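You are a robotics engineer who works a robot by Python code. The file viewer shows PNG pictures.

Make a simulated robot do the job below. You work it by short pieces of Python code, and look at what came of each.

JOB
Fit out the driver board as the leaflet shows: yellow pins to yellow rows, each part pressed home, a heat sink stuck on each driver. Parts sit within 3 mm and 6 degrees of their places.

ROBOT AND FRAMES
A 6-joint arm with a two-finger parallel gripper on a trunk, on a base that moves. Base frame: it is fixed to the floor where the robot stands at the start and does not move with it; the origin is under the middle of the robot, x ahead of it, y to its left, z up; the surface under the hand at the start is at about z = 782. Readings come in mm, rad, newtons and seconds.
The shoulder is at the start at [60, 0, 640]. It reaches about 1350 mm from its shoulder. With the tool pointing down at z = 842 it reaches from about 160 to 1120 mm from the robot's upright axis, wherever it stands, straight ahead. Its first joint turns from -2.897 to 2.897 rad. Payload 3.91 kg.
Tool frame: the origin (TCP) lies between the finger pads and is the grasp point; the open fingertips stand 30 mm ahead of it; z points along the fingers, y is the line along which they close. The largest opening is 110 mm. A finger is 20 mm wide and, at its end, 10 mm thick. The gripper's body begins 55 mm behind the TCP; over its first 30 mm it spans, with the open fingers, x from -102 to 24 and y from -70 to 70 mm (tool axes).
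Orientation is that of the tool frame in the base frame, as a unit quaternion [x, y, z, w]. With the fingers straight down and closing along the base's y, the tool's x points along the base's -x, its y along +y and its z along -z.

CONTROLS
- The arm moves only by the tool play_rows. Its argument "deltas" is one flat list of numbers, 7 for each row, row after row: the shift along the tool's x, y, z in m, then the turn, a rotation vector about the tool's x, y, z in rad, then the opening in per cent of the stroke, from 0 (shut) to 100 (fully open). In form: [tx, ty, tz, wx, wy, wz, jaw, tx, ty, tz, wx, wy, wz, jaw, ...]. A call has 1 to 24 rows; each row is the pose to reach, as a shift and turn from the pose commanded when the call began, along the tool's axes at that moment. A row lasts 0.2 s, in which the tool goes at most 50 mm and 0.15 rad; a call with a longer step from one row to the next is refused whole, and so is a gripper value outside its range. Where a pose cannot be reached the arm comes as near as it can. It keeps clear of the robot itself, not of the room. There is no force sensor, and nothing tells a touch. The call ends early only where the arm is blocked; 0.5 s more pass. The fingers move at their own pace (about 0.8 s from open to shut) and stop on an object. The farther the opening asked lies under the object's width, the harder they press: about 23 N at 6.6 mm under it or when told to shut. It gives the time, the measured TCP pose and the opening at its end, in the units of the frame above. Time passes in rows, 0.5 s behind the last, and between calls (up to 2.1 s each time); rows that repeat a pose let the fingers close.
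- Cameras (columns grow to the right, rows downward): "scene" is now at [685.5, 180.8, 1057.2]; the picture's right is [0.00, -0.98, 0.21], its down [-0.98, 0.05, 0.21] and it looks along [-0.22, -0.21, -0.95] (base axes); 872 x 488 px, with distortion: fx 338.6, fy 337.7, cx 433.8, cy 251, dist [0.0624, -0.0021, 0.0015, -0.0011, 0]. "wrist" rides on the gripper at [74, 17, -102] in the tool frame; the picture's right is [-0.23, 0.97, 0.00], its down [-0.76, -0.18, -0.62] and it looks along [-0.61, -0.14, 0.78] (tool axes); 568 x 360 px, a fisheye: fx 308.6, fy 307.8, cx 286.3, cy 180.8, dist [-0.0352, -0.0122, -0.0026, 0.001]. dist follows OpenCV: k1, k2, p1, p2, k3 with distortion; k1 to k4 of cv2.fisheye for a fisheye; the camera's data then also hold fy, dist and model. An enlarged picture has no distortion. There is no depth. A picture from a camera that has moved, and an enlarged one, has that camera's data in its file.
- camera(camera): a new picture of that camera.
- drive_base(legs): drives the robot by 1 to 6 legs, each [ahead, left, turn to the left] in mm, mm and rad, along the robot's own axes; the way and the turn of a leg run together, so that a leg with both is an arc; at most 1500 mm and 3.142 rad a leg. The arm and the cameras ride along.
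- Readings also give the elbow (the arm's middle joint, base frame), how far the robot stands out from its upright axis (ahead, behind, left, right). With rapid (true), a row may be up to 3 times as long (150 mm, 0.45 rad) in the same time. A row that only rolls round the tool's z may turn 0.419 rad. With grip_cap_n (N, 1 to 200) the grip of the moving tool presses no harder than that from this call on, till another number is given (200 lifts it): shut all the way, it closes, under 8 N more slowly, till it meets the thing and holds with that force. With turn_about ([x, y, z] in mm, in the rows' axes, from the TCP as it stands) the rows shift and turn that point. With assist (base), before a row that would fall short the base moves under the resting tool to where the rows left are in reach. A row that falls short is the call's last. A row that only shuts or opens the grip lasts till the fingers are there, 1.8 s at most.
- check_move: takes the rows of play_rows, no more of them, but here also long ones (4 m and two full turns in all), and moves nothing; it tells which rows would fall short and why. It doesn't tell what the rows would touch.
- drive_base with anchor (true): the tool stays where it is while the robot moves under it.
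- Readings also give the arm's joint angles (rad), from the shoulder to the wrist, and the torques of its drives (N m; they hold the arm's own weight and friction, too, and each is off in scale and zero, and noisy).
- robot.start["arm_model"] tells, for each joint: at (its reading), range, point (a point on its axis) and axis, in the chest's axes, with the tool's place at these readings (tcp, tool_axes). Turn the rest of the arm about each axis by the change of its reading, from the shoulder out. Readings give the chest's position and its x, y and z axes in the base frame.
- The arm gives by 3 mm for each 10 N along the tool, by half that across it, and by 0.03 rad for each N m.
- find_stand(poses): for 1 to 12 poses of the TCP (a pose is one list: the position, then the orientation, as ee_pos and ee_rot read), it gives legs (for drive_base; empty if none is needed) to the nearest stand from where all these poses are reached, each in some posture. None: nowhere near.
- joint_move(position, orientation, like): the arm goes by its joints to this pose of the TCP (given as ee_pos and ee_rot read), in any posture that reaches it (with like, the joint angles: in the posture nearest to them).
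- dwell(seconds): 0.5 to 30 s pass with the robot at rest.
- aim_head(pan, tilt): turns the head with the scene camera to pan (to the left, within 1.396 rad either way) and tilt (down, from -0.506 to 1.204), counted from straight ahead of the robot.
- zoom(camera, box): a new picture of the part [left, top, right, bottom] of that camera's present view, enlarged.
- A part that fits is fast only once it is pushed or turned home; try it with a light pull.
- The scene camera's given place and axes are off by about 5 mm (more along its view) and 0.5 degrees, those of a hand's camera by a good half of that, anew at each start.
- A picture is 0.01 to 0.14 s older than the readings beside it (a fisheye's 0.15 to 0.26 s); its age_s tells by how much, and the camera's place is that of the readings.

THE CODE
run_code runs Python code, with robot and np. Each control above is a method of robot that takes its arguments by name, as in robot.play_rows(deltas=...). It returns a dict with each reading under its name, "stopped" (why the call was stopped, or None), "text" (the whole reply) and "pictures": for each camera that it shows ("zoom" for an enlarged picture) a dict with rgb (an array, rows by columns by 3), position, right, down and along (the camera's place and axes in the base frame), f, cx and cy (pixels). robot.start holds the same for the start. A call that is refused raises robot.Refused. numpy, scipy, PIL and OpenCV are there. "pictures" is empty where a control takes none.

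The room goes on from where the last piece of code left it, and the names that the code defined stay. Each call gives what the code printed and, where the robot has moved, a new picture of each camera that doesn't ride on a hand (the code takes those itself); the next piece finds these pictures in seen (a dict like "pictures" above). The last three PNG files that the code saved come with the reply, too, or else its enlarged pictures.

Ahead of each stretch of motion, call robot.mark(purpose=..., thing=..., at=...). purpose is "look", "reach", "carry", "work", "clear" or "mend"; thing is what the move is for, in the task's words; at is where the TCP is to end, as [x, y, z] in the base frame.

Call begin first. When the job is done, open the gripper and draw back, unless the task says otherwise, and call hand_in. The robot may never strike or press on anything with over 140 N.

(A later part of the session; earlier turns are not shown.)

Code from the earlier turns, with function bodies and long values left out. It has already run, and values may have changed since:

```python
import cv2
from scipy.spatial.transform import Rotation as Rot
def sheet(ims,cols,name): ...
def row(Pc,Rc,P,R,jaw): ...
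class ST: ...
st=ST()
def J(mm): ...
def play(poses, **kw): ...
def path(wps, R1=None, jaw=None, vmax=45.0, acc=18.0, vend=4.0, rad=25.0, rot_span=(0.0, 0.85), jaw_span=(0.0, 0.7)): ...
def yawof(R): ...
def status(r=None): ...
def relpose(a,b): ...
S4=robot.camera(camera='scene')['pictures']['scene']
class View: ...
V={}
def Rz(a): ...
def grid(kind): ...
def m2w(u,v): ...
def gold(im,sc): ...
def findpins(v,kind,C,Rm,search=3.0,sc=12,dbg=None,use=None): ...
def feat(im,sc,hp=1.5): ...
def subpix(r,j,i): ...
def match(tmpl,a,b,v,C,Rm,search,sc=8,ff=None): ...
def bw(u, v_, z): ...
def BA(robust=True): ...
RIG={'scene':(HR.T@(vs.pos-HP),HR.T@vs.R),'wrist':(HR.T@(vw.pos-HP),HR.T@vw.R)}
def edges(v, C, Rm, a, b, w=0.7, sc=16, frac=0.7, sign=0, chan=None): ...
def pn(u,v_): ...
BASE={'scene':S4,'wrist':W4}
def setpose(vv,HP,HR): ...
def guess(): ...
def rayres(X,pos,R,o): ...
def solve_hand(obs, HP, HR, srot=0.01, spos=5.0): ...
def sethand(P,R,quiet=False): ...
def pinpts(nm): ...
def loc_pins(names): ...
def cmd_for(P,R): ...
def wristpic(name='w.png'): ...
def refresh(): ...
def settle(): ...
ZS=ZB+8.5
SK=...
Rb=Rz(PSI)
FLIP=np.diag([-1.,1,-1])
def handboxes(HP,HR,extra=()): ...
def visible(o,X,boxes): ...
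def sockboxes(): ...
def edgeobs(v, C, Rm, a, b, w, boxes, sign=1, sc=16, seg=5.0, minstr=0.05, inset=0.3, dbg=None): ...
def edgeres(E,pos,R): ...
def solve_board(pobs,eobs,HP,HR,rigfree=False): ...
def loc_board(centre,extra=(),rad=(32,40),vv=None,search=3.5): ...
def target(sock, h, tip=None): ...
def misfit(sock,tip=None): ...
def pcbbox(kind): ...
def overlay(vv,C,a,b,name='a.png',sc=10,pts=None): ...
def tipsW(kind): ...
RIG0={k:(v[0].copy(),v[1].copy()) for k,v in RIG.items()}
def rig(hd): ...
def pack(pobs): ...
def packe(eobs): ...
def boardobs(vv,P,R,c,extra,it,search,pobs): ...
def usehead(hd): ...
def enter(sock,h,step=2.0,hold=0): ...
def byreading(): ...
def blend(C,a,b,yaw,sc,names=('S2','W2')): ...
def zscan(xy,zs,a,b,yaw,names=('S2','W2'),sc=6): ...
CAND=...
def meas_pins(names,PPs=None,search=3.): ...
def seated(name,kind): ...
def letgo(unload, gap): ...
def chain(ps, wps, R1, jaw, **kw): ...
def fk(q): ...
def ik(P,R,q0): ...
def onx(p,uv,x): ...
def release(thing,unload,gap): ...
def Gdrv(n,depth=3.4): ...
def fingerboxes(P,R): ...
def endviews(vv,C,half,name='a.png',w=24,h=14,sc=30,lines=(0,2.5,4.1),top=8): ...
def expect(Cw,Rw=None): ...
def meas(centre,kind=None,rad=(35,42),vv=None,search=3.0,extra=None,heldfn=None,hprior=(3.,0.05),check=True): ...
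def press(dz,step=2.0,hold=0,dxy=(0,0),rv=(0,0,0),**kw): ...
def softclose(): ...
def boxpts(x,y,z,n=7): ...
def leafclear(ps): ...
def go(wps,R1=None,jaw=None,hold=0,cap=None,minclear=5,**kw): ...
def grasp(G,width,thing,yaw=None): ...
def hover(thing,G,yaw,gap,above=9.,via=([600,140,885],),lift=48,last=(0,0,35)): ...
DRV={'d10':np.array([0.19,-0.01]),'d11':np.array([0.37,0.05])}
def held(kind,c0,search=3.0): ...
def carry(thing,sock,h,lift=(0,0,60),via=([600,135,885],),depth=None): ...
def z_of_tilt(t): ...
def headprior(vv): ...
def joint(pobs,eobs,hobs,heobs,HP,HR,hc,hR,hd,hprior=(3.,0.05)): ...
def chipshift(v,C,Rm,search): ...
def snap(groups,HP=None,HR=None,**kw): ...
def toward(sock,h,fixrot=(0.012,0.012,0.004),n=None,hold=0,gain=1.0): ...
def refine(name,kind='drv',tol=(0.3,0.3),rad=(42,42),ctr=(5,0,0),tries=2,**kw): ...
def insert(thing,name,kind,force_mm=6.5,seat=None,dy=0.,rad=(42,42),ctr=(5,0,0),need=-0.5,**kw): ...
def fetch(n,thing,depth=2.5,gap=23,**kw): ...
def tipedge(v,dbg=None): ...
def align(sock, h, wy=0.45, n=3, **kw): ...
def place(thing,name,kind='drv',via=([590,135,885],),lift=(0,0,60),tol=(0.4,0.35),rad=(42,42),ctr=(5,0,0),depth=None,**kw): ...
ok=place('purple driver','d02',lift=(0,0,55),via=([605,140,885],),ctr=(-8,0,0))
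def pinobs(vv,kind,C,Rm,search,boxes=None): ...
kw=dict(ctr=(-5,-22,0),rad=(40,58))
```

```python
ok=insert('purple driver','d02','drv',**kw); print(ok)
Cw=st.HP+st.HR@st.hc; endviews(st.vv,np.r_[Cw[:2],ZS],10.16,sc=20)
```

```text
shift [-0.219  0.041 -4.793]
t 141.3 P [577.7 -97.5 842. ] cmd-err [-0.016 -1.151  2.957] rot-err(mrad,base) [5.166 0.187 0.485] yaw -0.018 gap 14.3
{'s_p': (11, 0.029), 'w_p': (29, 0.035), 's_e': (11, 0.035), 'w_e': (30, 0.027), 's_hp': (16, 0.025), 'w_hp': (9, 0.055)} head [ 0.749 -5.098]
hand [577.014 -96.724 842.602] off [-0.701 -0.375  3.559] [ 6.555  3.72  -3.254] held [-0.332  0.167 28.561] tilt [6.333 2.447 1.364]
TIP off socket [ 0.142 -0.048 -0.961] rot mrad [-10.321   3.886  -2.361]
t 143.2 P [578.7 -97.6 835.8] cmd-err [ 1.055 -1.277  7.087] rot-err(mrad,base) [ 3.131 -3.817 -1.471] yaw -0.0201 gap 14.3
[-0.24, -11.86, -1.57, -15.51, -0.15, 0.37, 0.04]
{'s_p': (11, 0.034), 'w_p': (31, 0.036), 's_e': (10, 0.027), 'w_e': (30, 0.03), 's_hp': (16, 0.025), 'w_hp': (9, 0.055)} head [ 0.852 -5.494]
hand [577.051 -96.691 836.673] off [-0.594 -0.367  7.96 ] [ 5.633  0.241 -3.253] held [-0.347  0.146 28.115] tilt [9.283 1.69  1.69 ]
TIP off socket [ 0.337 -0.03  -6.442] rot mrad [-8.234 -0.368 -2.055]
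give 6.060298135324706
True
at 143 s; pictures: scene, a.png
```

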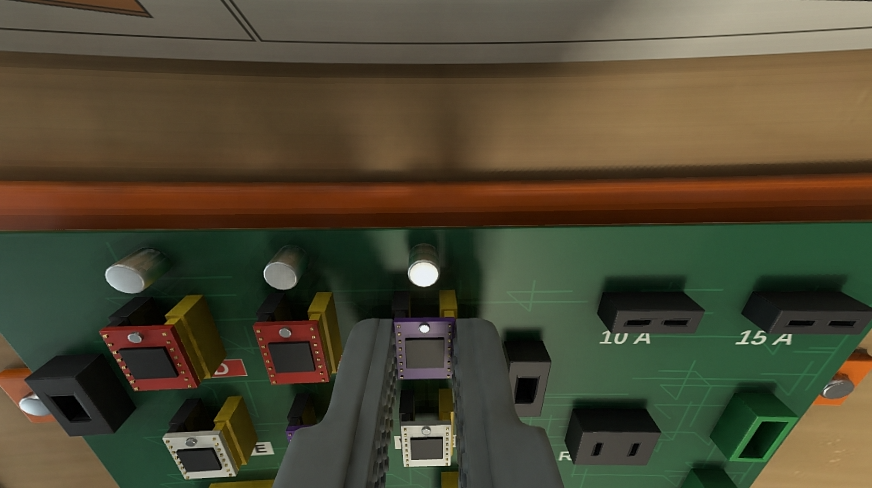

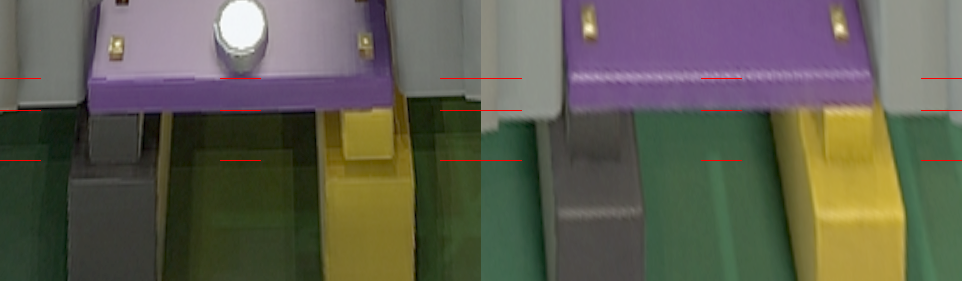

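```python
DRV['d02']=st.e[:2].copy(); seated('d02','drv')
def hs_template(sc,m=1.5):
    n=int(round((14+2*m)*sc))+1; t=np.zeros((n,n),np.float32); c=(np.arange(n)-(n-1)/2)/sc
    fy=np.zeros(n); 
    for k in range(6): fy+=np.clip((0.6-abs(c-(k-2.5)*2.56))*sc+0.5,0,1)
    return (np.clip((7-abs(c))*sc+0.5,0,1)[:,None]*fy[None,:]).astype(np.float32)
def hs_match(v,C,Rm,search,sc=10):
    t=hs_template(sc); im,ok=v.patch(C,17+2*search,17+2*search,sc,Rm)
    if ok.mean()<0.7: return None
    f=im.astype(np.float32); f=f[...,2]-0.6*f[...,0]
    r=cv2.matchTemplate(f,t,cv2.TM_CCOEFF_NORMED); j,i=np.unravel_index(r.argmax(),r.shape); s=r[j,i]; j,i=subpix(r,j,i)
    return np.asarray(C)+Rm@np.array([search-j/sc,search-i/sc,0]),s
def triv(obs):
    A=np.zeros((3,3));b=np.zeros(3);L=[]
    for o,X in obs:
        d=(X-o)/np.linalg.norm(X-o); M=np.eye(3)-np.outer(d,d); A+=M; b+=M@o; L.append((M,o))
    X=np.linalg.solve(A,b); return X,np.array([np.linalg.norm(M@(X-o)) for M,o in L])
HS={}; ims=[]
for n in('hs_a','hs_b','hs_c','hs_d','hs_e','hs_f'):
    C=CAND[n][4].copy(); C[2]=793.8; yw=CAND[n][3]
    yw=max(np.arange(yw-0.08,yw+0.08,0.005),key=lambda a:hs_match(V['S2'],C,Rz(a),2)[1])
    obs=[];sc_=[]
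    for vn,v in V.items():
        m=hs_match(v,C,Rz(yw),2)
        if m and m[1]>0.5: obs.append((v.pos,m[0])); sc_.append((vn,round(float(m[1]),2)))
    X,e=triv(obs); HS[n]=np.r_[X,yw]; print(n,HS[n],e,sc_)
    im=V['S2'].patch(X,24,24,12,Rz(yw))[0].copy(); cv2.rectangle(im,(60,60),(228,228),(255,0,0),1); ims.append(im)
sheet(ims,6,'a.png')
# chip and trimmer of the driver in the hand
Cw=st.HP+st.HR@st.hc; Rw=st.HR@st.hR; ims=[]
for dz in(0.75,1.75):
    for c,v in st.vv.items():
        im=v.patch(Cw+[0,0,dz],24,26,14,Rw)[0].copy(); cv2.rectangle(im,(7*14,8*14),(17*14,18*14),(255,0,0),1); cv2.line(im,(0,6*14),(336,6*14),(0,255,0),1); ims.append(im)
sheet(ims,4,'b.png')
```

```text
hs_a [755.11  194.114 793.796  -0.06 ] [0.033 0.012 0.042 0.009 0.022 0.032] [('S1', 0.89), ('S2', 0.91), ('W2', 0.9), ('S3', 0.89), ('W3', 0.9), ('W4', 0.9)]
hs_b [656.154 193.951 793.499  -0.015] [0.028 0.023 0.039 0.044 0.056 0.03  0.056] [('S1', 0.92), ('S2', 0.91), ('W2', 0.93), ('S3', 0.93), ('W3', 0.93), ('S4', 0.93), ('W4', 0.93)]
hs_c [652.296 314.602 793.475  -0.02 ] [0.041 0.054 0.02  0.017 0.02  0.003] [('S2', 0.9), ('W2', 0.93), ('S3', 0.93), ('W3', 0.93), ('S4', 0.93), ('W4', 0.93)]
hs_d [586.418 315.153 793.42   -0.01 ] [0.051 0.041 0.014 0.021] [('S2', 0.9), ('W2', 0.89), ('S3', 0.9), ('S4', 0.9)]
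hs_e [488.99  320.943 793.667  -0.035] [0.044 0.044] [('S2', 0.94), ('S4', 0.86)]
hs_f [489.431 111.444 793.53    0.22 ] [0.056 0.011 0.05  0.012] [('S2', 0.88), ('W3', 0.92), ('S4', 0.88), ('W4', 0.92)]
at 143 s; pictures: a.png, b.png
```

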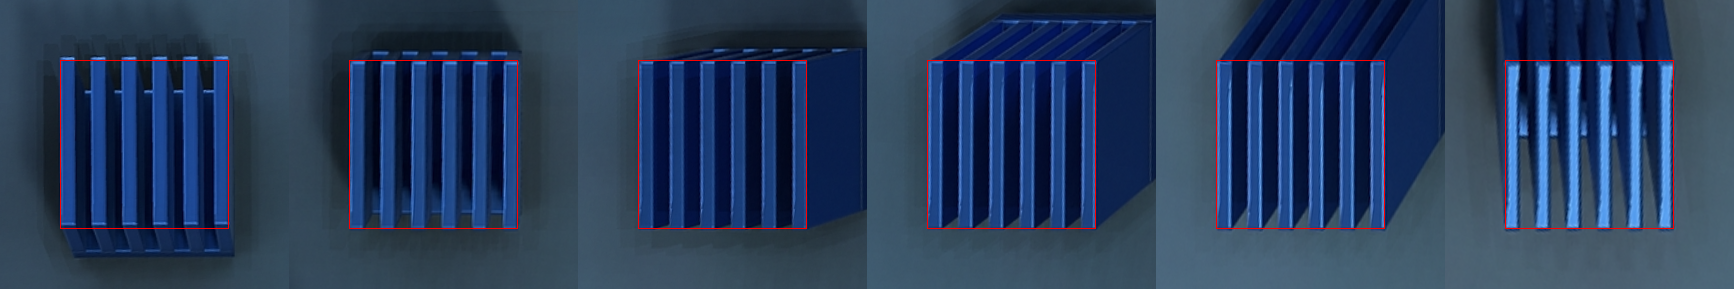

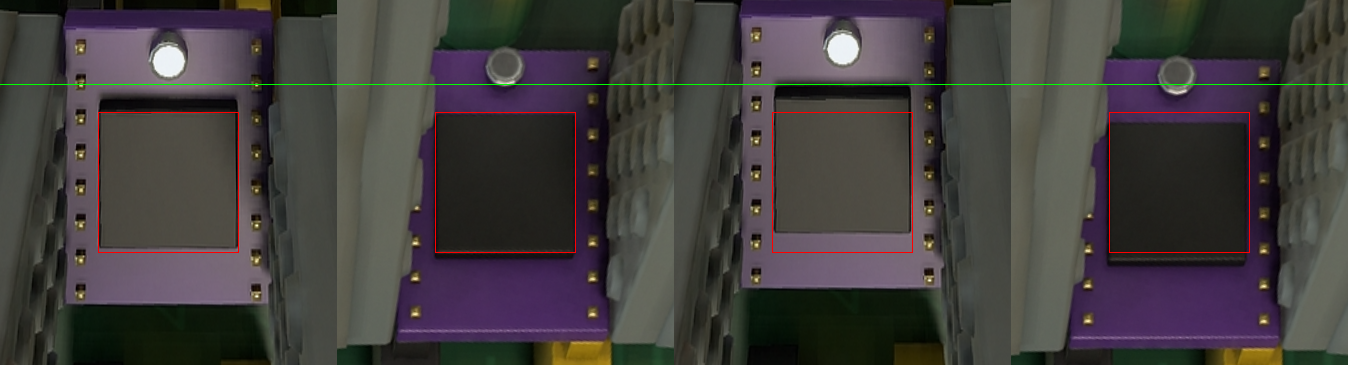

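```python
sp=dict(S4); sp['position']=RIG['scene'][0]; sp['right'],sp['down'],sp['along']=RIG['scene'][1].T
q=onx(sp,[(483,320),(497,330),(508,380),(520,420),(547,427),(553,455),(565,487)],-8); print(np.c_[abs(q[:,1])-7.15,30-q[:,2]].round(1).tolist())
C=np.array([526.7,223.2,0]); ims=[]
for z in(817.,828.):
    for vn in('S2','S4'):
        im=V[vn].patch(C+[0,0,z],160,70,5,Rz(0.16),usebase=True)[0]; ims.append(im)
sheet(ims,2,'a.png')
ims=[]
for vn in('S4','S3','W4'):
    R_=Rz(0.16); ims.append(V[vn].rect(C+R_@[25,80,0]+[0,0,835],-R_[:,1],[0,0,-1.],160,60,8,usebase=True)[0])
sheet(ims[:2],1,'b.png')
```

```text
[[8.0, -1.9], [10.9, 2.0], [10.6, 17.2], [11.0, 26.2], [15.6, 27.5], [15.0, 32.4], [15.3, 37.2]]
at 143 s; pictures: a.png, b.png
```

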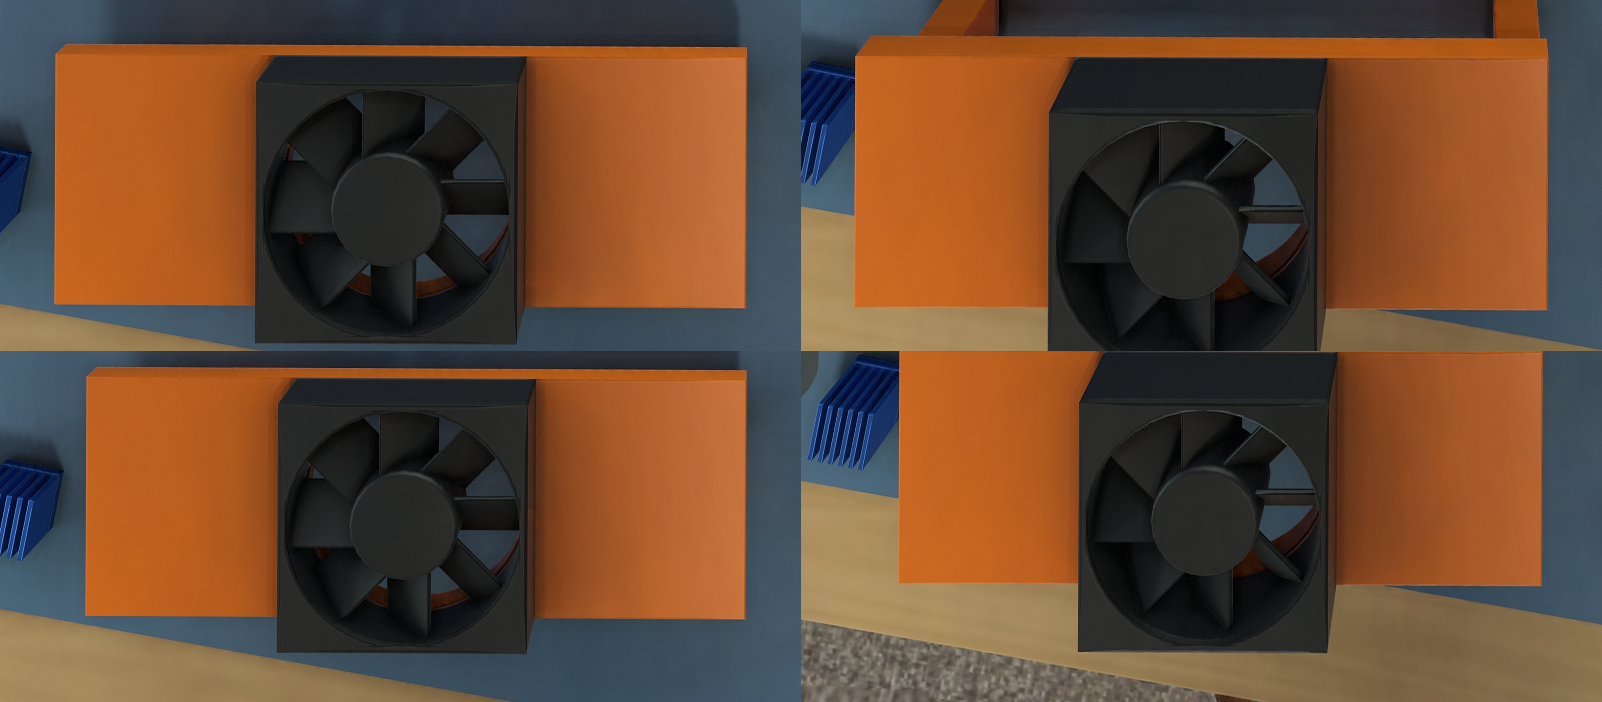

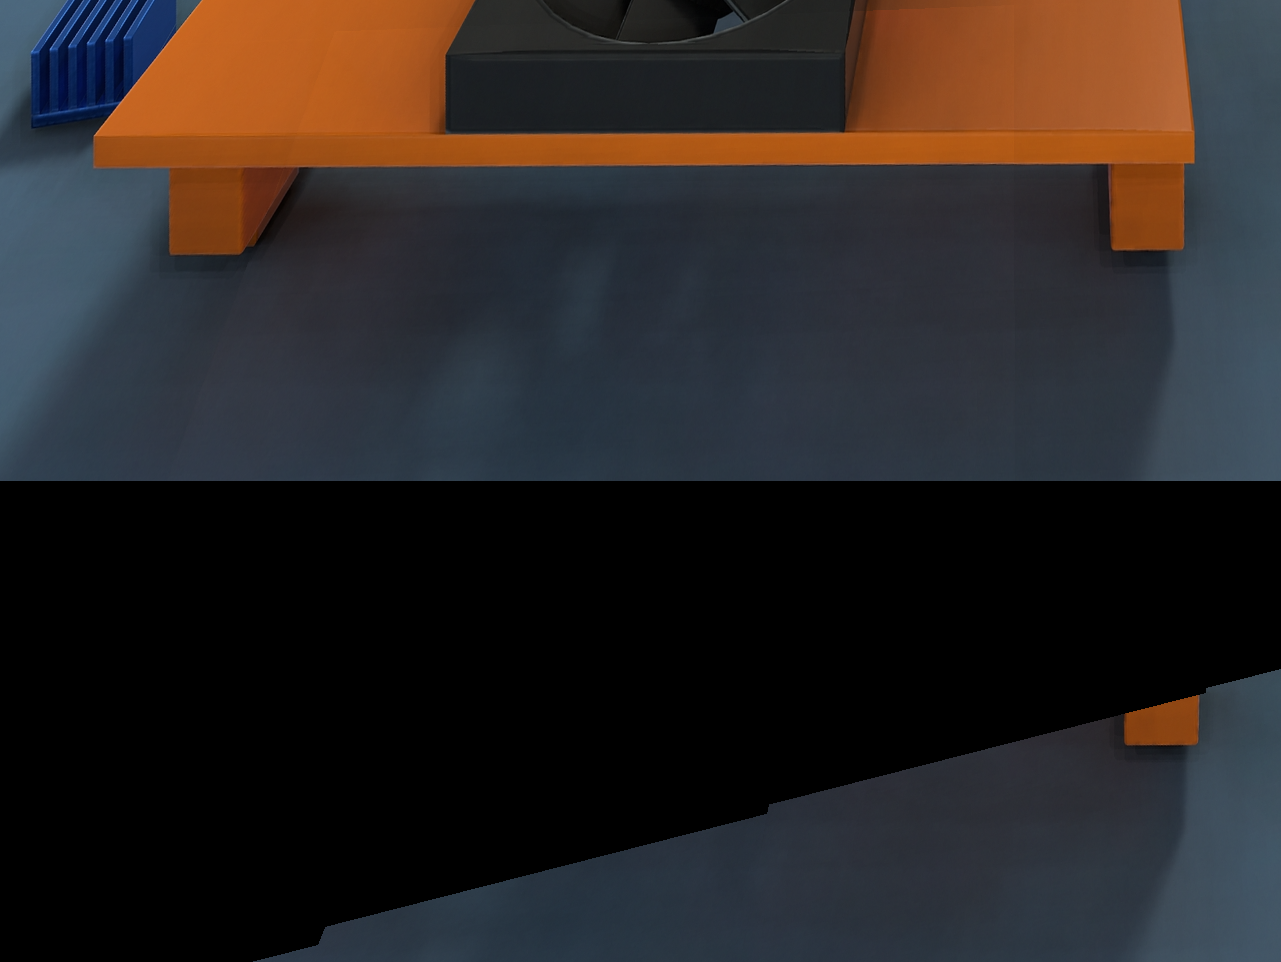

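```python
def hs_match(v,C,Rm,search,sc=10,boxes=None):
    t=hs_template(sc); im,ok=v.patch(C,17+2*search,17+2*search,sc,Rm)
    if ok.mean()<0.6: return None
    f=im.astype(np.float32); f=f[...,2]-0.6*f[...,0]; n=t.shape[0]; c=((n-1)/2-np.arange(n))/sc; lo,hi=0,n
    if boxes:
        vis=np.array([visible(v.pos,np.asarray(C)+np.array([[x,y,0] for x in(-8,0,8)])@Rm.T,boxes).all() for y in c]); k=np.where(vis)[0]
        if len(k)<6*sc: return None
        lo,hi=k[0]+(3 if k[0]>0 else 0),k[-1]+1-(3 if k[-1]<n-1 else 0)
    r=cv2.matchTemplate(f[:,lo:f.shape[1]-(n-hi)],np.ascontiguousarray(t[:,lo:hi]),cv2.TM_CCOEFF_NORMED)
    if boxes: 
        w=int(1.2*sc); m=r.shape[1]//2; r[:,:max(m-w,0)]=-1; r[:,m+w+1:]=-1
    j,i=np.unravel_index(r.argmax(),r.shape); s=r[j,i]; j,i=subpix(r,j,i)
    return np.asarray(C)+Rm@np.array([search-j/sc,search-i/sc,0]),s
def see_hs(vv,C,Rm,boxes=None,search=4):
    for it in range(2):
        ms=[hs_match(v,C,Rm,search if it==0 else 1.5,boxes=boxes) for v in vv.values()]
        C,e=triv([(v.pos,m[0]) for v,m in zip(vv.values(),ms)])
    print('heat sink',C,'miss',e,'score',[round(float(m[1]),2) for m in ms]); assert e.max()<0.35 and min(m[1] for m in ms)>0.5
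    return C
def sq(C,h): return [np.asarray(C)+[a,b,0] for a in(-h,h) for b in(-h,h)]
def fetch_hs(n,depth=6.5,gap=22,**kw):
    C=HS[n][:3]; yw=HS[n][3]; G=C+[0,0,30-depth]
    hover('heat sink',G,yw,gap,above=depth+4.5,**kw)
    P,R=guess(); vv=snap([sq(C,9)],P,R); Cs=see_hs(vv,C,Rz(yw)); d=C-Cs; assert np.linalg.norm(d)<3.5
    st.off=st.off+d; st.HP,st.HR=guess(); print('off',st.off)
    r=grasp(G,14,'heat sink'); assert 12.3<r['finger_gap']<14.3
    st.HP,st.HR=guess(); st.hR=FLIP.copy(); st.hc=np.array([0,0.15,30-depth]); st.tip=np.array([0,0,-12.])
    vv=snap([sq(st.HP+st.HR@st.hc,9)],st.HP,st.HR); hs_inhand(vv); st.vv=vv
def hs_inhand(vv):
    C=see_hs(vv,st.HP+st.HR@st.hc,st.HR@st.hR,fingerboxes(st.HP,st.HR),search=2.5); st.hc=st.HR.T@(C-st.HP); print('held',st.hc)
def hsbox(): return [(st.hc+st.hR@[0,0,-6],st.hR,(7.3,7.3,6.3))]
CHIP={n:SK[n]+Rb@np.r_[DRV[n],0]+[0,0,5.0] for n in DRV}
release('purple driver',6.0,23)
fetch_hs('hs_a',via=([600,140,885],))
sheet([v.patch(st.HP+st.HR@st.hc,30,30,12,st.HR@st.hR)[0] for v in st.vv.values()],2,'a.png')
```

```text
leaflet clearance 16.1
t 148.9 P [756.9 192.1 828.9] cmd-err [ 0.09  -0.714  2.304] rot-err(mrad,base) [ 5.937 -0.98   6.019] yaw -0.054 gap 22.0
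t 149.4 P [756.4 192.2 828.7] cmd-err [-0.41  -0.614  2.104] rot-err(mrad,base) [ 3.939 -0.92   6.018] yaw -0.054 gap 22.0
heat sink [755.467 195.163 792.262] miss [0.001 0.001] score [0.91, 0.84]
off [-2.057  0.251  3.234]
soft 151.2 13.7
t 151.9 P [758.2 193.6 816.4] cmd-err [ 1.033 -0.263  2.338] rot-err(mrad,base) [0.062 3.196 6.004] yaw -0.054 gap 12.9
heat sink [755.179 194.268 794.766] miss [0.012 0.012] score [0.82, 0.66]
held [-0.06   0.158 22.53 ]
at 152 s; pictures: scene, a.png
```

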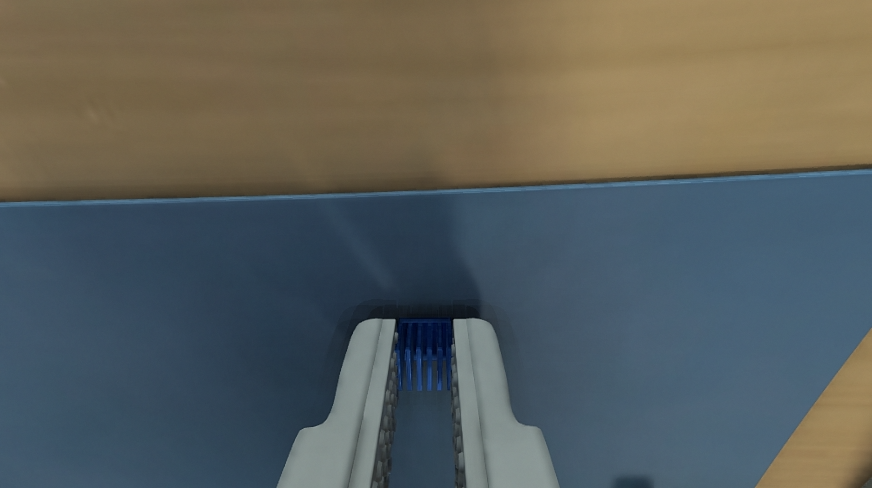

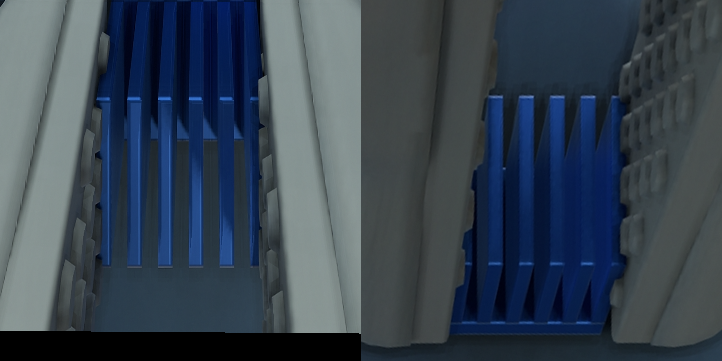

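```python
def meas_hs(n,vv=None):
    c=SK[n]+[-12,0,0]
    vv=meas(c,None,rad=(40,45),extra=hsbox,vv=vv); print(); hs_inhand(vv); return misfit(CHIP[n])
def over_hs(n,via=([605,140,885],),lift=(0,0,55)):
    carry('heat sink',CHIP[n],3.2,via=via,lift=lift,depth=0.); return meas_hs(n)
e,rv=over_hs('d02')
overlay(st.vv,CHIP['d02'],40,40,sc=10,name='b.png',pts=[CHIP['d02']+Rb@[a,b,0] for a in(-7,7) for b in(-7,7)])
```

```text
leaflet clearance 15.5
t 155.8 P [580.6 -98.1 846.8] cmd-err [ 2.061 -1.109  1.867] rot-err(mrad,base) [ 2.949 -2.986 -1.99 ] yaw -0.02 gap 12.9
t 156.3 P [580.6 -98.  846.8] cmd-err [ 2.061 -1.009  1.867] rot-err(mrad,base) [ 2.949 -2.986 -1.99 ] yaw -0.02 gap 12.9
{'s_p': (2, 0.054), 'w_p': (23, 0.033), 's_e': (3, 0.058), 'w_e': (14, 0.026)} head [ 1.131 -5.181]
hand [578.681 -97.391 846.67 ] off [ 0.142 -0.399  1.738] [ 5.019 -0.19  -1.685] 
heat sink [578.64  -97.253 824.149] miss [0.023 0.023] score [0.73, 0.8]
held [ 0.116  0.135 22.521]
TIP off socket [ 1.228 -0.096  2.946] rot mrad [ 0.073 -3.185 -1.693]
at 156 s; pictures: scene, b.png
```

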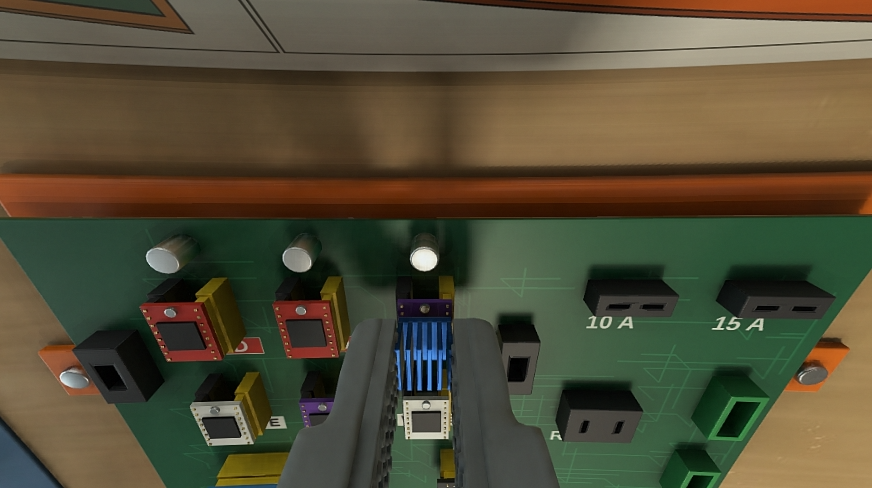

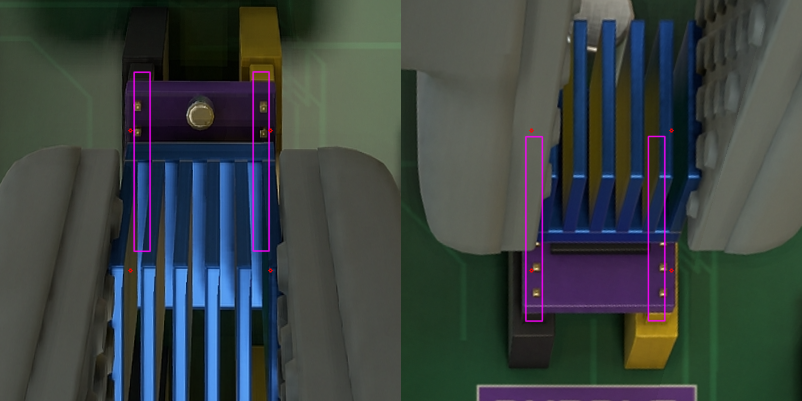

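```python
def stick(n,force_mm=6.0,wy=0.5):
    sock=CHIP[n]; robot.mark(purpose='work',thing='heat sink',at=[float(x) for x in target(sock,0)[0]])
    Rw=st.HR@st.hR; tipw=st.HP+st.HR@st.hc+Rw@st.tip
    back=(1-wy)*(np.array([-1.15,-0.2,0])-st.off)*[1,1,0]; d=sock+[-0.15,0,0]-back-tipw; dz=d[2]-force_mm+(st.off[2]-1.9)
    ps=[(st.Pc+d*[a,a,b],st.Rc,st.jaw) for a,b in((0.6,0.15),(1,0.45),(1,0.8))]
    ps+=[(st.Pc+[d[0],d[1],d[2]*0.8+(dz-d[2]*0.8)*k/3],st.Rc,st.jaw) for k in(1,2,3)]
    play(ps); settle(); byreading(); print(st.r['joint torques'])
    e,rv=meas_hs(n); st.give=st.off[2]-1.9; print('give',st.give); return e,rv
e,rv=stick('d02')
endviews(st.vv,np.r_[(st.HP+st.HR@st.hc)[:2],CHIP['d02'][2]],7.0,lines=(0,12),top=13,h=20,sc=20)
```

```text
t 158.1 P [577.8 -96.8 842.9] cmd-err [-0.008  0.173  7.076] rot-err(mrad,base) [ 0.949 -2.968 -1.993] yaw -0.02 gap 12.9
[-0.27, -11.46, -1.65, -16.31, -0.1, -0.07, -0.06]
{'s_p': (2, 0.058), 'w_p': (24, 0.022), 's_e': (1, 0.059), 'w_e': (15, 0.021)} head [ 1.028 -5.284]
hand [577.108 -96.878 843.696] off [-0.701  0.095  7.872] [ 4.742 -4.366 -0.899] 
heat sink [577.172 -96.738 821.165] miss [0.028 0.028] score [0.73, 0.82]
held [ 0.104  0.144 22.531]
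TIP off socket [-0.198  0.39  -0.038] rot mrad [-0.127 -7.367 -0.917]
give 5.9715668357076535
at 158 s; pictures: scene, a.png
```

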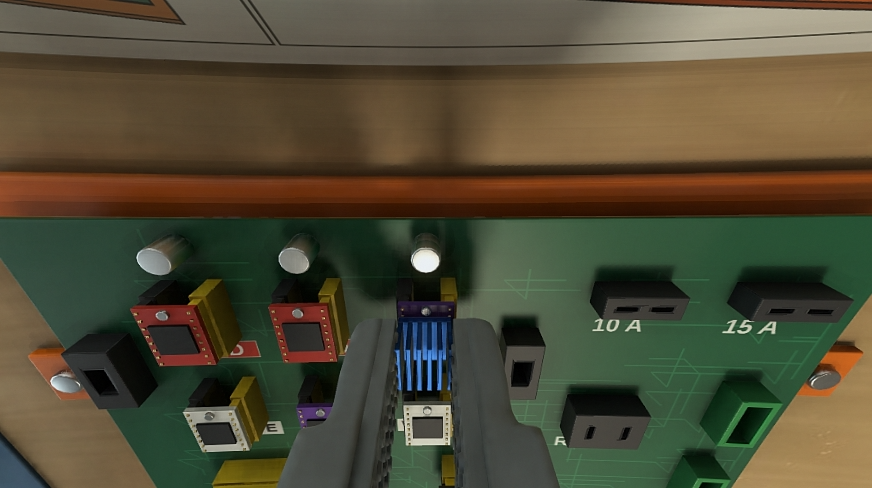

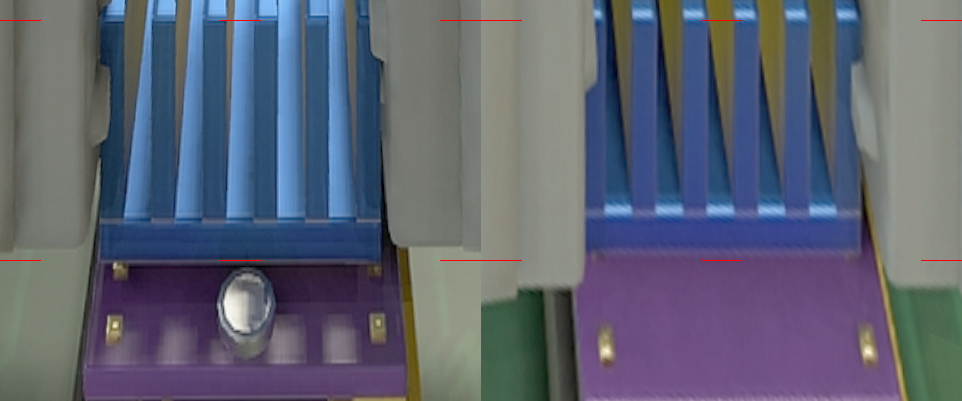

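```python
robot.mark(purpose='work',thing='heat sink',at=[float(x) for x in st.HP])
up=st.HP[2]+0.3-st.Pc[2]
play([(st.Pc+[0,0,up*a],st.Rc,st.jaw) for a in(0.45,0.8,1.0)]); settle(); byreading(); print(st.r['joint torques'])
e,rv=meas_hs('d02')
```

```text
t 159.5 P [578.6 -97.3 844.4] cmd-err [ 0.792 -0.327  0.404] rot-err(mrad,base) [ 2.949 -2.986 -1.99 ] yaw -0.02 gap 12.9
[-0.33, -19.57, -1.55, -26.36, 0.01, 0.17, -0.05]
{'s_p': (2, 0.015), 'w_p': (25, 0.033), 's_e': (1, 0.146), 'w_e': (15, 0.022)} head [ 1.928 -4.165]
hand [577.069 -97.299 844.76 ] off [-0.74  -0.325  0.764] [ 4.38   0.102 -1.741] 
heat sink [577.003 -97.228 822.432] miss [0.056 0.056] score [0.73, 0.81]
held [ 0.132  0.082 22.328]
TIP off socket [-0.411 -0.108  1.228] rot mrad [-0.57  -2.904 -1.747]
at 159 s; pictures: scene, 892_zoom.png, 893_zoom.png, 894_zoom.png
```

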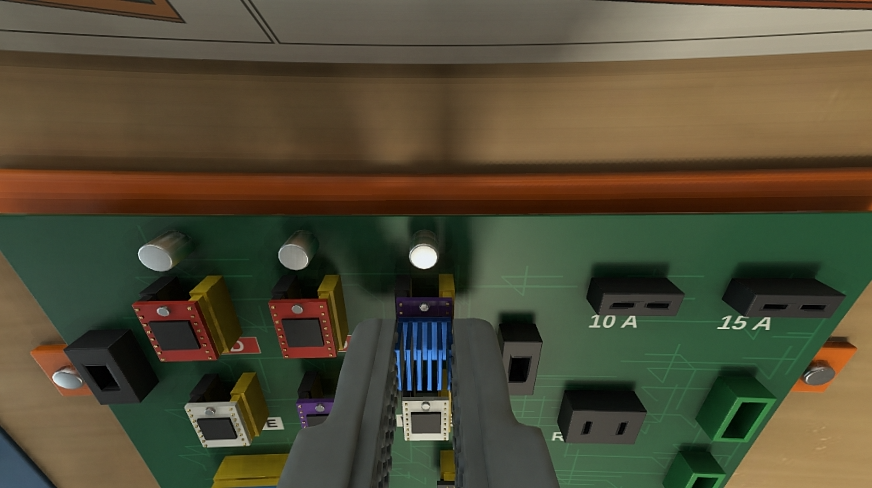

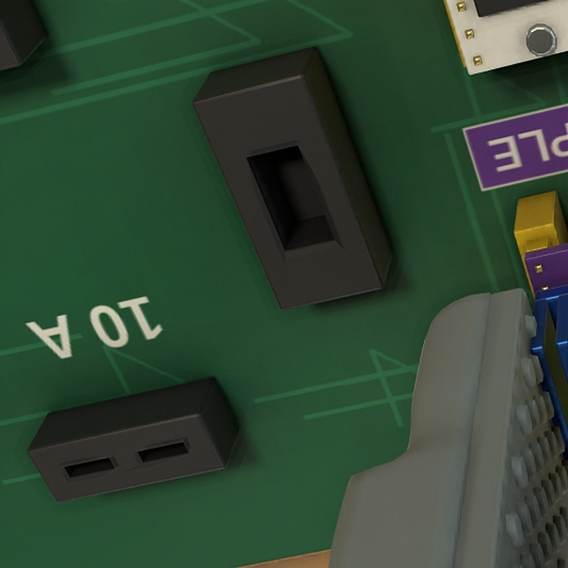

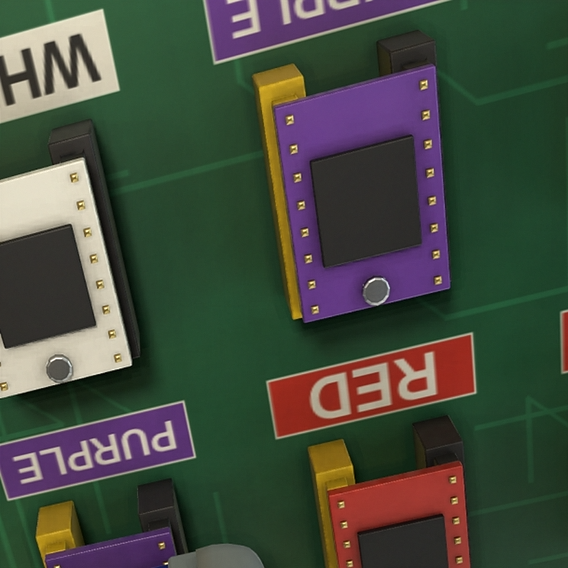

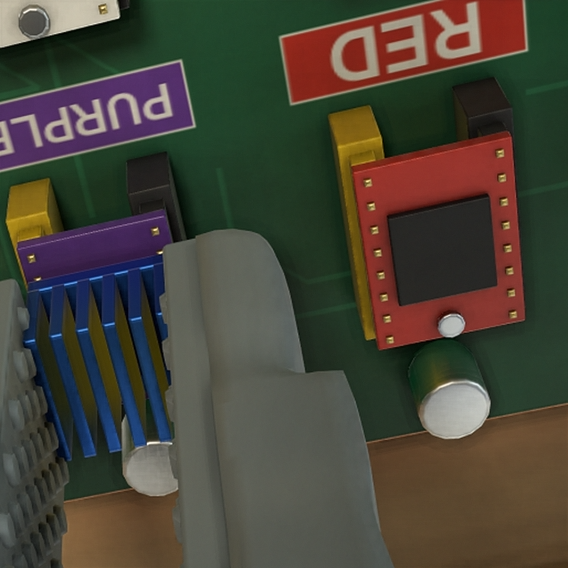

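```python
endviews(st.vv,CHIP['d02']*[1,1,0]+[0,0,ZS],10.16,top=12,h=16,sc=30)
endviews(st.vv,np.r_[(st.HP+st.HR@st.hc)[:2],CHIP['d02'][2]],7.0,lines=(0,12),top=13,h=20,sc=20,name='b.png')
```

```text
at 159 s; pictures: a.png, b.png
```

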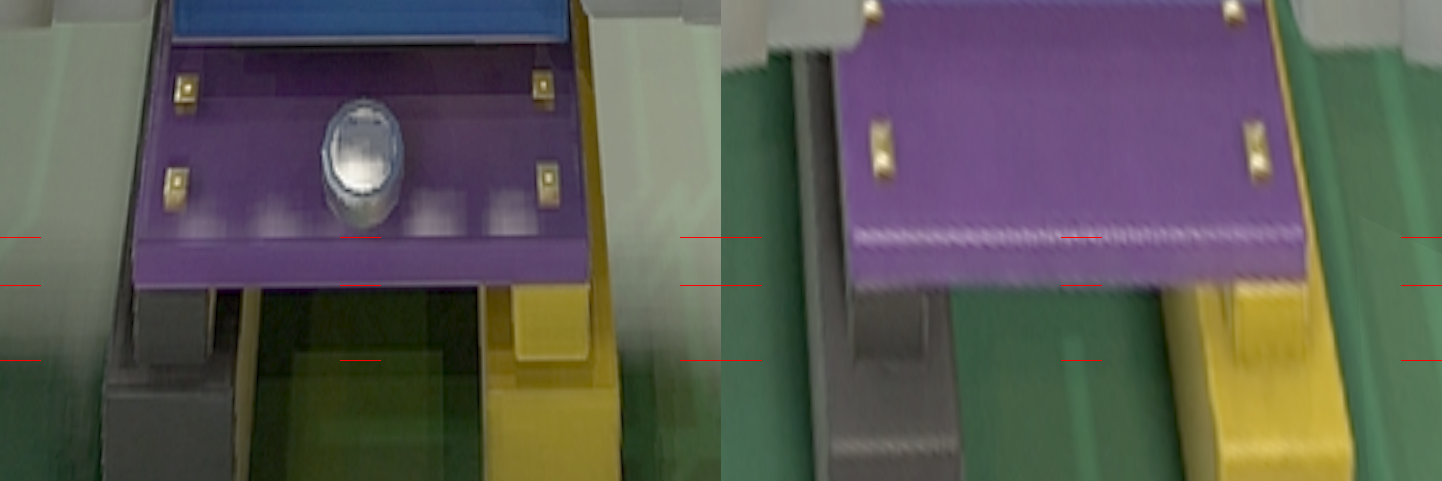

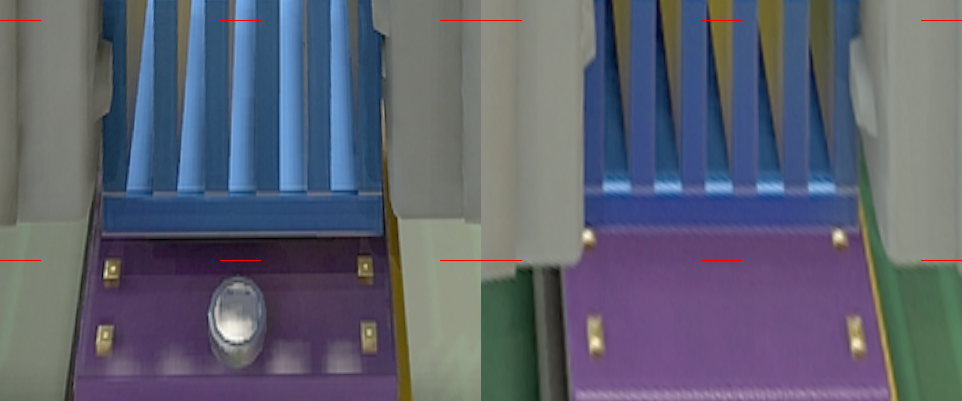

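```python
robot.mark(purpose='work',thing='heat sink',at=[float(x) for x in st.HP-[0,0,1.2]])
zc=843.7; dz=st.Pc[2]-(zc-1.9-9.5)
press(dz,step=2.6,dxy=(0.1,0)); st.r=robot.dwell(seconds=3.0); status(); byreading(); print(st.r['joint torques'])
e,rv=meas_hs('d02'); zc=st.HP[2]; print('give',st.off[2]-1.9)
up=zc+0.1-st.Pc[2]
play([(st.Pc+[0,0,up*a],st.Rc,st.jaw) for a in(0.35,0.65,0.87,1.0)]); settle(); byreading(); print(st.r['joint torques'])
e,rv=meas_hs('d02')
endviews(st.vv,np.r_[(st.HP+st.HR@st.hc)[:2],CHIP['d02'][2]],7.0,lines=(0,12),top=13,h=20,sc=20,name='b.png')
```

```text
t 163.9 P [578.5 -97.9 840.9] cmd-err [ 0.592 -0.927  8.6  ] rot-err(mrad,base) [-5.065 -4.919 -3.997] yaw -0.022 gap 13.0
[-2.94, -8.92, -1.28, -12.01, 1.56, -0.09, -0.02]
{'s_p': (2, 0.04), 'w_p': (24, 0.038), 's_e': (1, 0.041), 'w_e': (14, 0.022)} head [ 1.066 -5.246]
hand [576.94  -97.179 841.684] off [-0.969 -0.206  9.384] [-3.035 -3.54  -2.947] 
heat sink [576.933 -97.205 821.038] miss [0.018 0.018] score [0.74, 0.82]
held [ 0.144  0.137 20.646]
TIP off socket [-0.437 -0.174 -0.165] rot mrad [-7.92  -6.676 -2.951]
give 7.484298499186798
t 165.6 P [577.1 -97.1 842.8] cmd-err [-0.808 -0.127  1.016] rot-err(mrad,base) [ 0.946 -2.963  0.007] yaw -0.018 gap 13.0
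[-0.1, -19.74, -1.84, -25.93, -0.03, 0.12, -0.04]
{'s_p': (2, 0.03), 'w_p': (24, 0.03), 's_e': (1, 0.04), 'w_e': (14, 0.013)} head [ 1.759 -4.975]
hand [576.878 -96.355 843.433] off [-1.03   0.618  1.648] [ 3.169 -1.431 -1.458] 
heat sink [576.815 -96.264 822.813] miss [0.035 0.035] score [0.74, 0.82]
held [ 0.157  0.126 20.62 ]
TIP off socket [-0.598  0.838  1.609] rot mrad [-1.753 -4.459 -1.467]
at 166 s; pictures: scene, b.png
```

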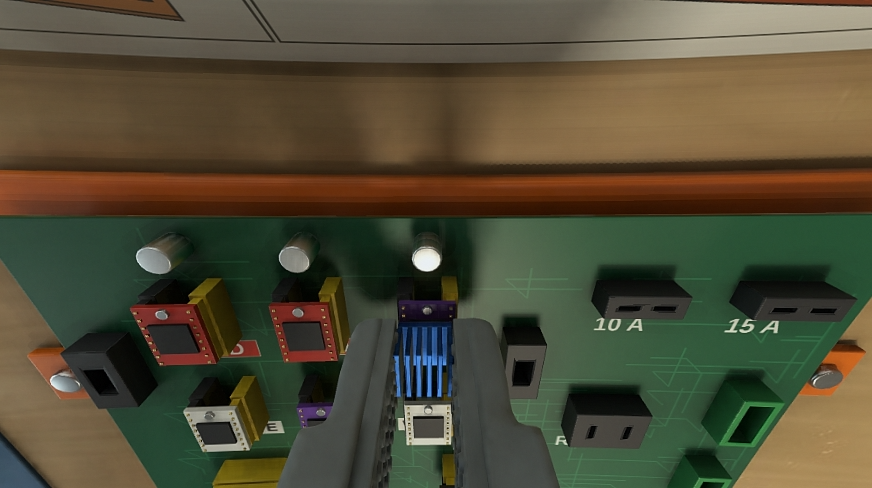

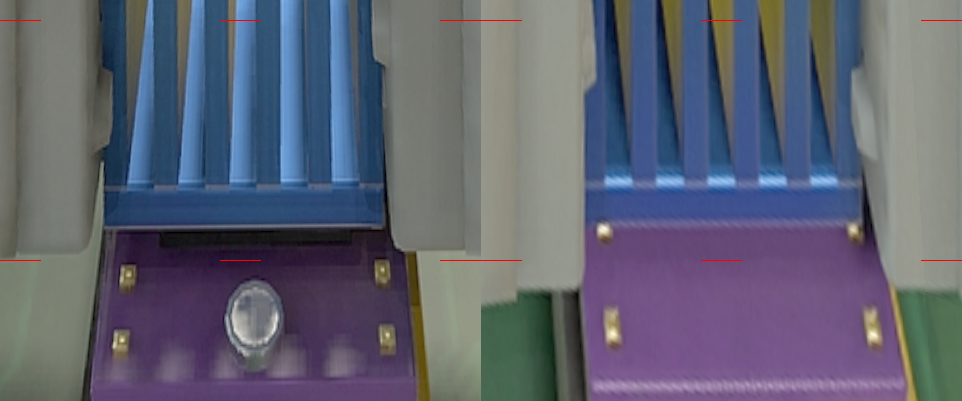

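```python
def stick(n,force_mm=5.0,wy=0.5,hold=0.5):
    sock=CHIP[n]; robot.mark(purpose='work',thing='heat sink',at=[float(x) for x in target(sock,0)[0]])
    Rw=st.HR@st.hR; tipw=st.HP+st.HR@st.hc+Rw@st.tip
    back=(1-wy)*(np.array([-1.15,-0.2,0])-st.off)*[1,1,0]; d=sock+[-0.1,0,0]-back-tipw; dz=d[2]-force_mm+(st.off[2]-1.9)
    ps=[(st.Pc+d*[a,a,b],st.Rc,st.jaw) for a,b in((0.6,0.15),(1,0.45),(1,0.8))]
    ps+=[(st.Pc+[d[0],d[1],d[2]*0.8+(dz-d[2]*0.8)*k/3],st.Rc,st.jaw) for k in(1,2,3)]
    play(ps); st.r=robot.dwell(seconds=hold); status(); byreading(); print(st.r['joint torques'])
    e,rv=meas_hs(n); st.give=st.off[2]-1.9; print('give',st.give); return e,rv
e,rv=stick('d02',5.5,wy=0.7,hold=1.0)
Cs=st.HP+st.HR@st.hc
robot.mark(purpose='clear',thing='heat sink',at=[float(x) for x in st.HP])
ps=letgo(st.give-0.7,20); P=ps[-1][0]; play(ps+[(P+[0,0,1.5],st.Rc,J(20)),(P+[0,0,3.2],st.Rc,J(20))]); settle(); byreading()
st.HP,st.HR=guess(); expect(Cs)
vv=meas(SK['d02']+[-12,0,0],None,rad=(40,45),extra=hsbox); print(); C=see_hs(vv,Cs,Rb,search=2); expect(C); misfit(CHIP['d02']); print(st.hc)
endviews(st.vv,np.r_[C[:2],CHIP['d02'][2]],7.0,lines=(0,12),top=13,h=20,sc=20,name='b.png')
```

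```text
t 168.0 P [579.1 -98.3 841.4] cmd-err [ 0.673 -0.723  6.977] rot-err(mrad,base) [-1.05  -2.95  -1.996] yaw -0.02 gap 13.0
[-1.46, -11.82, -1.55, -15.71, 0.55, -0.06, -0.03]
{'s_p': (2, 0.048), 'w_p': (25, 0.031), 's_e': (1, 0.063), 'w_e': (15, 0.022)} head [ 1.067 -5.081]
hand [577.337 -97.902 841.73 ] off [-1.09  -0.326  7.306] [ 1.37  -1.242 -1.87 ] 
heat sink [577.217 -97.818 821.079] miss [0.021 0.021] score [0.74, 0.82]
held [ 0.211  0.155 20.65 ]
TIP off socket [-0.17  -0.73  -0.124] rot mrad [-3.555 -4.302 -1.876]
give 5.4063888686992865
t 170.3 P [577.4 -98.4 843.3] cmd-err [-1.027 -0.823  0.97 ] rot-err(mrad,base) [-1.035 -0.946 -0.001] yaw -0.018 gap 19.8
{'s_p': (2, 0.003), 'w_p': (22, 0.032), 'w_e': (14, 0.015)} head [ 0.942 -5.443]
hand [576.972 -96.646 843.134] off [-1.455  0.93   0.804] [ 1.328 -1.116 -1.439] 
heat sink [577.235 -97.864 821.054] miss [0.032 0.032] score [0.79, 0.87]
TIP off socket [-0.203 -0.733 -0.149] rot mrad [0. 0. 0.]
[-0.194 -1.133 22.085]
at 170 s; pictures: scene, b.png
```

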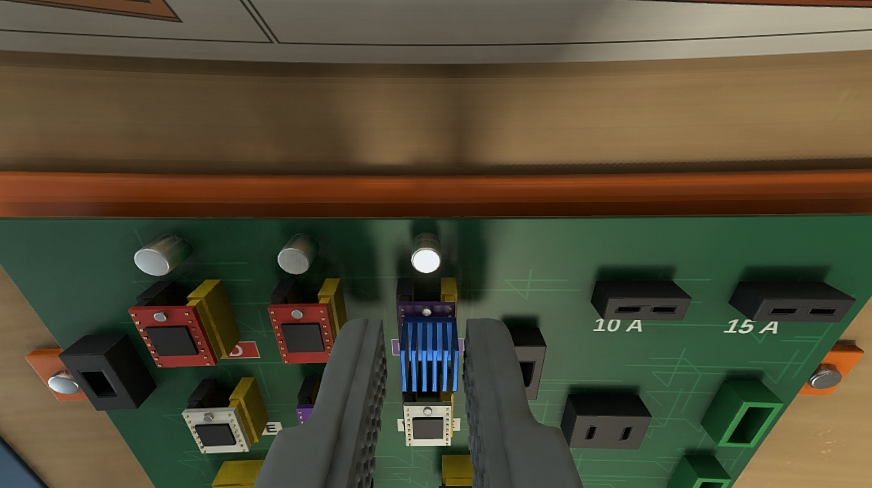

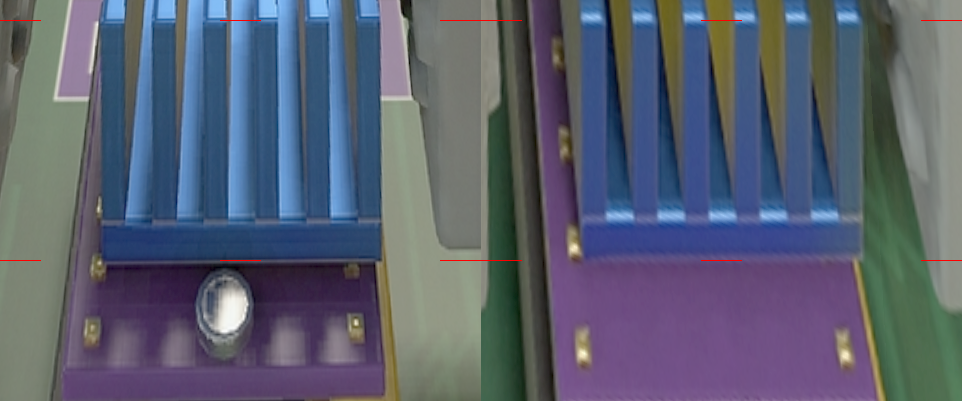

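```python
robot.mark(purpose='work',thing='heat sink',at=[float(x) for x in st.HP])
r=play([(st.Pc,st.Rc,0.)],grip_cap_n=1); status(); settle()
vv=meas(SK['d02']+[-12,0,0],None,rad=(40,45),extra=hsbox); print(); C2=see_hs(vv,C,Rb,search=2); expect(C2); misfit(CHIP['d02']); print(st.hc,'moved',C2-C)
```

```text
t 171.8 P [578.8 -96.7 843.3] cmd-err [0.373 0.877 0.97 ] rot-err(mrad,base) [-1.017  1.054 -0.006] yaw -0.018 gap 13.9
t 172.3 P [578.8 -96.7 843.3] cmd-err [0.373 0.877 0.97 ] rot-err(mrad,base) [ 0.982  1.036 -0.003] yaw -0.018 gap 13.9
{'s_p': (2, 0.041), 'w_p': (24, 0.037), 's_e': (1, 0.051), 'w_e': (14, 0.022)} head [ 1.063 -5.079]
hand [577.658 -96.186 843.988] off [-0.769  1.39   1.658] [ 2.192  3.237 -1.758] 
heat sink [578.002 -96.045 821.152] miss [0.033 0.033] score [0.77, 0.74]
TIP off socket [ 0.531  1.1   -0.051] rot mrad [ 0.  0. -0.]
[-0.346  0.212 22.835] moved [0.768 1.82  0.098]
at 172 s; pictures: scene, 945_zoom.png, 946_zoom.png, 947_zoom.png
```

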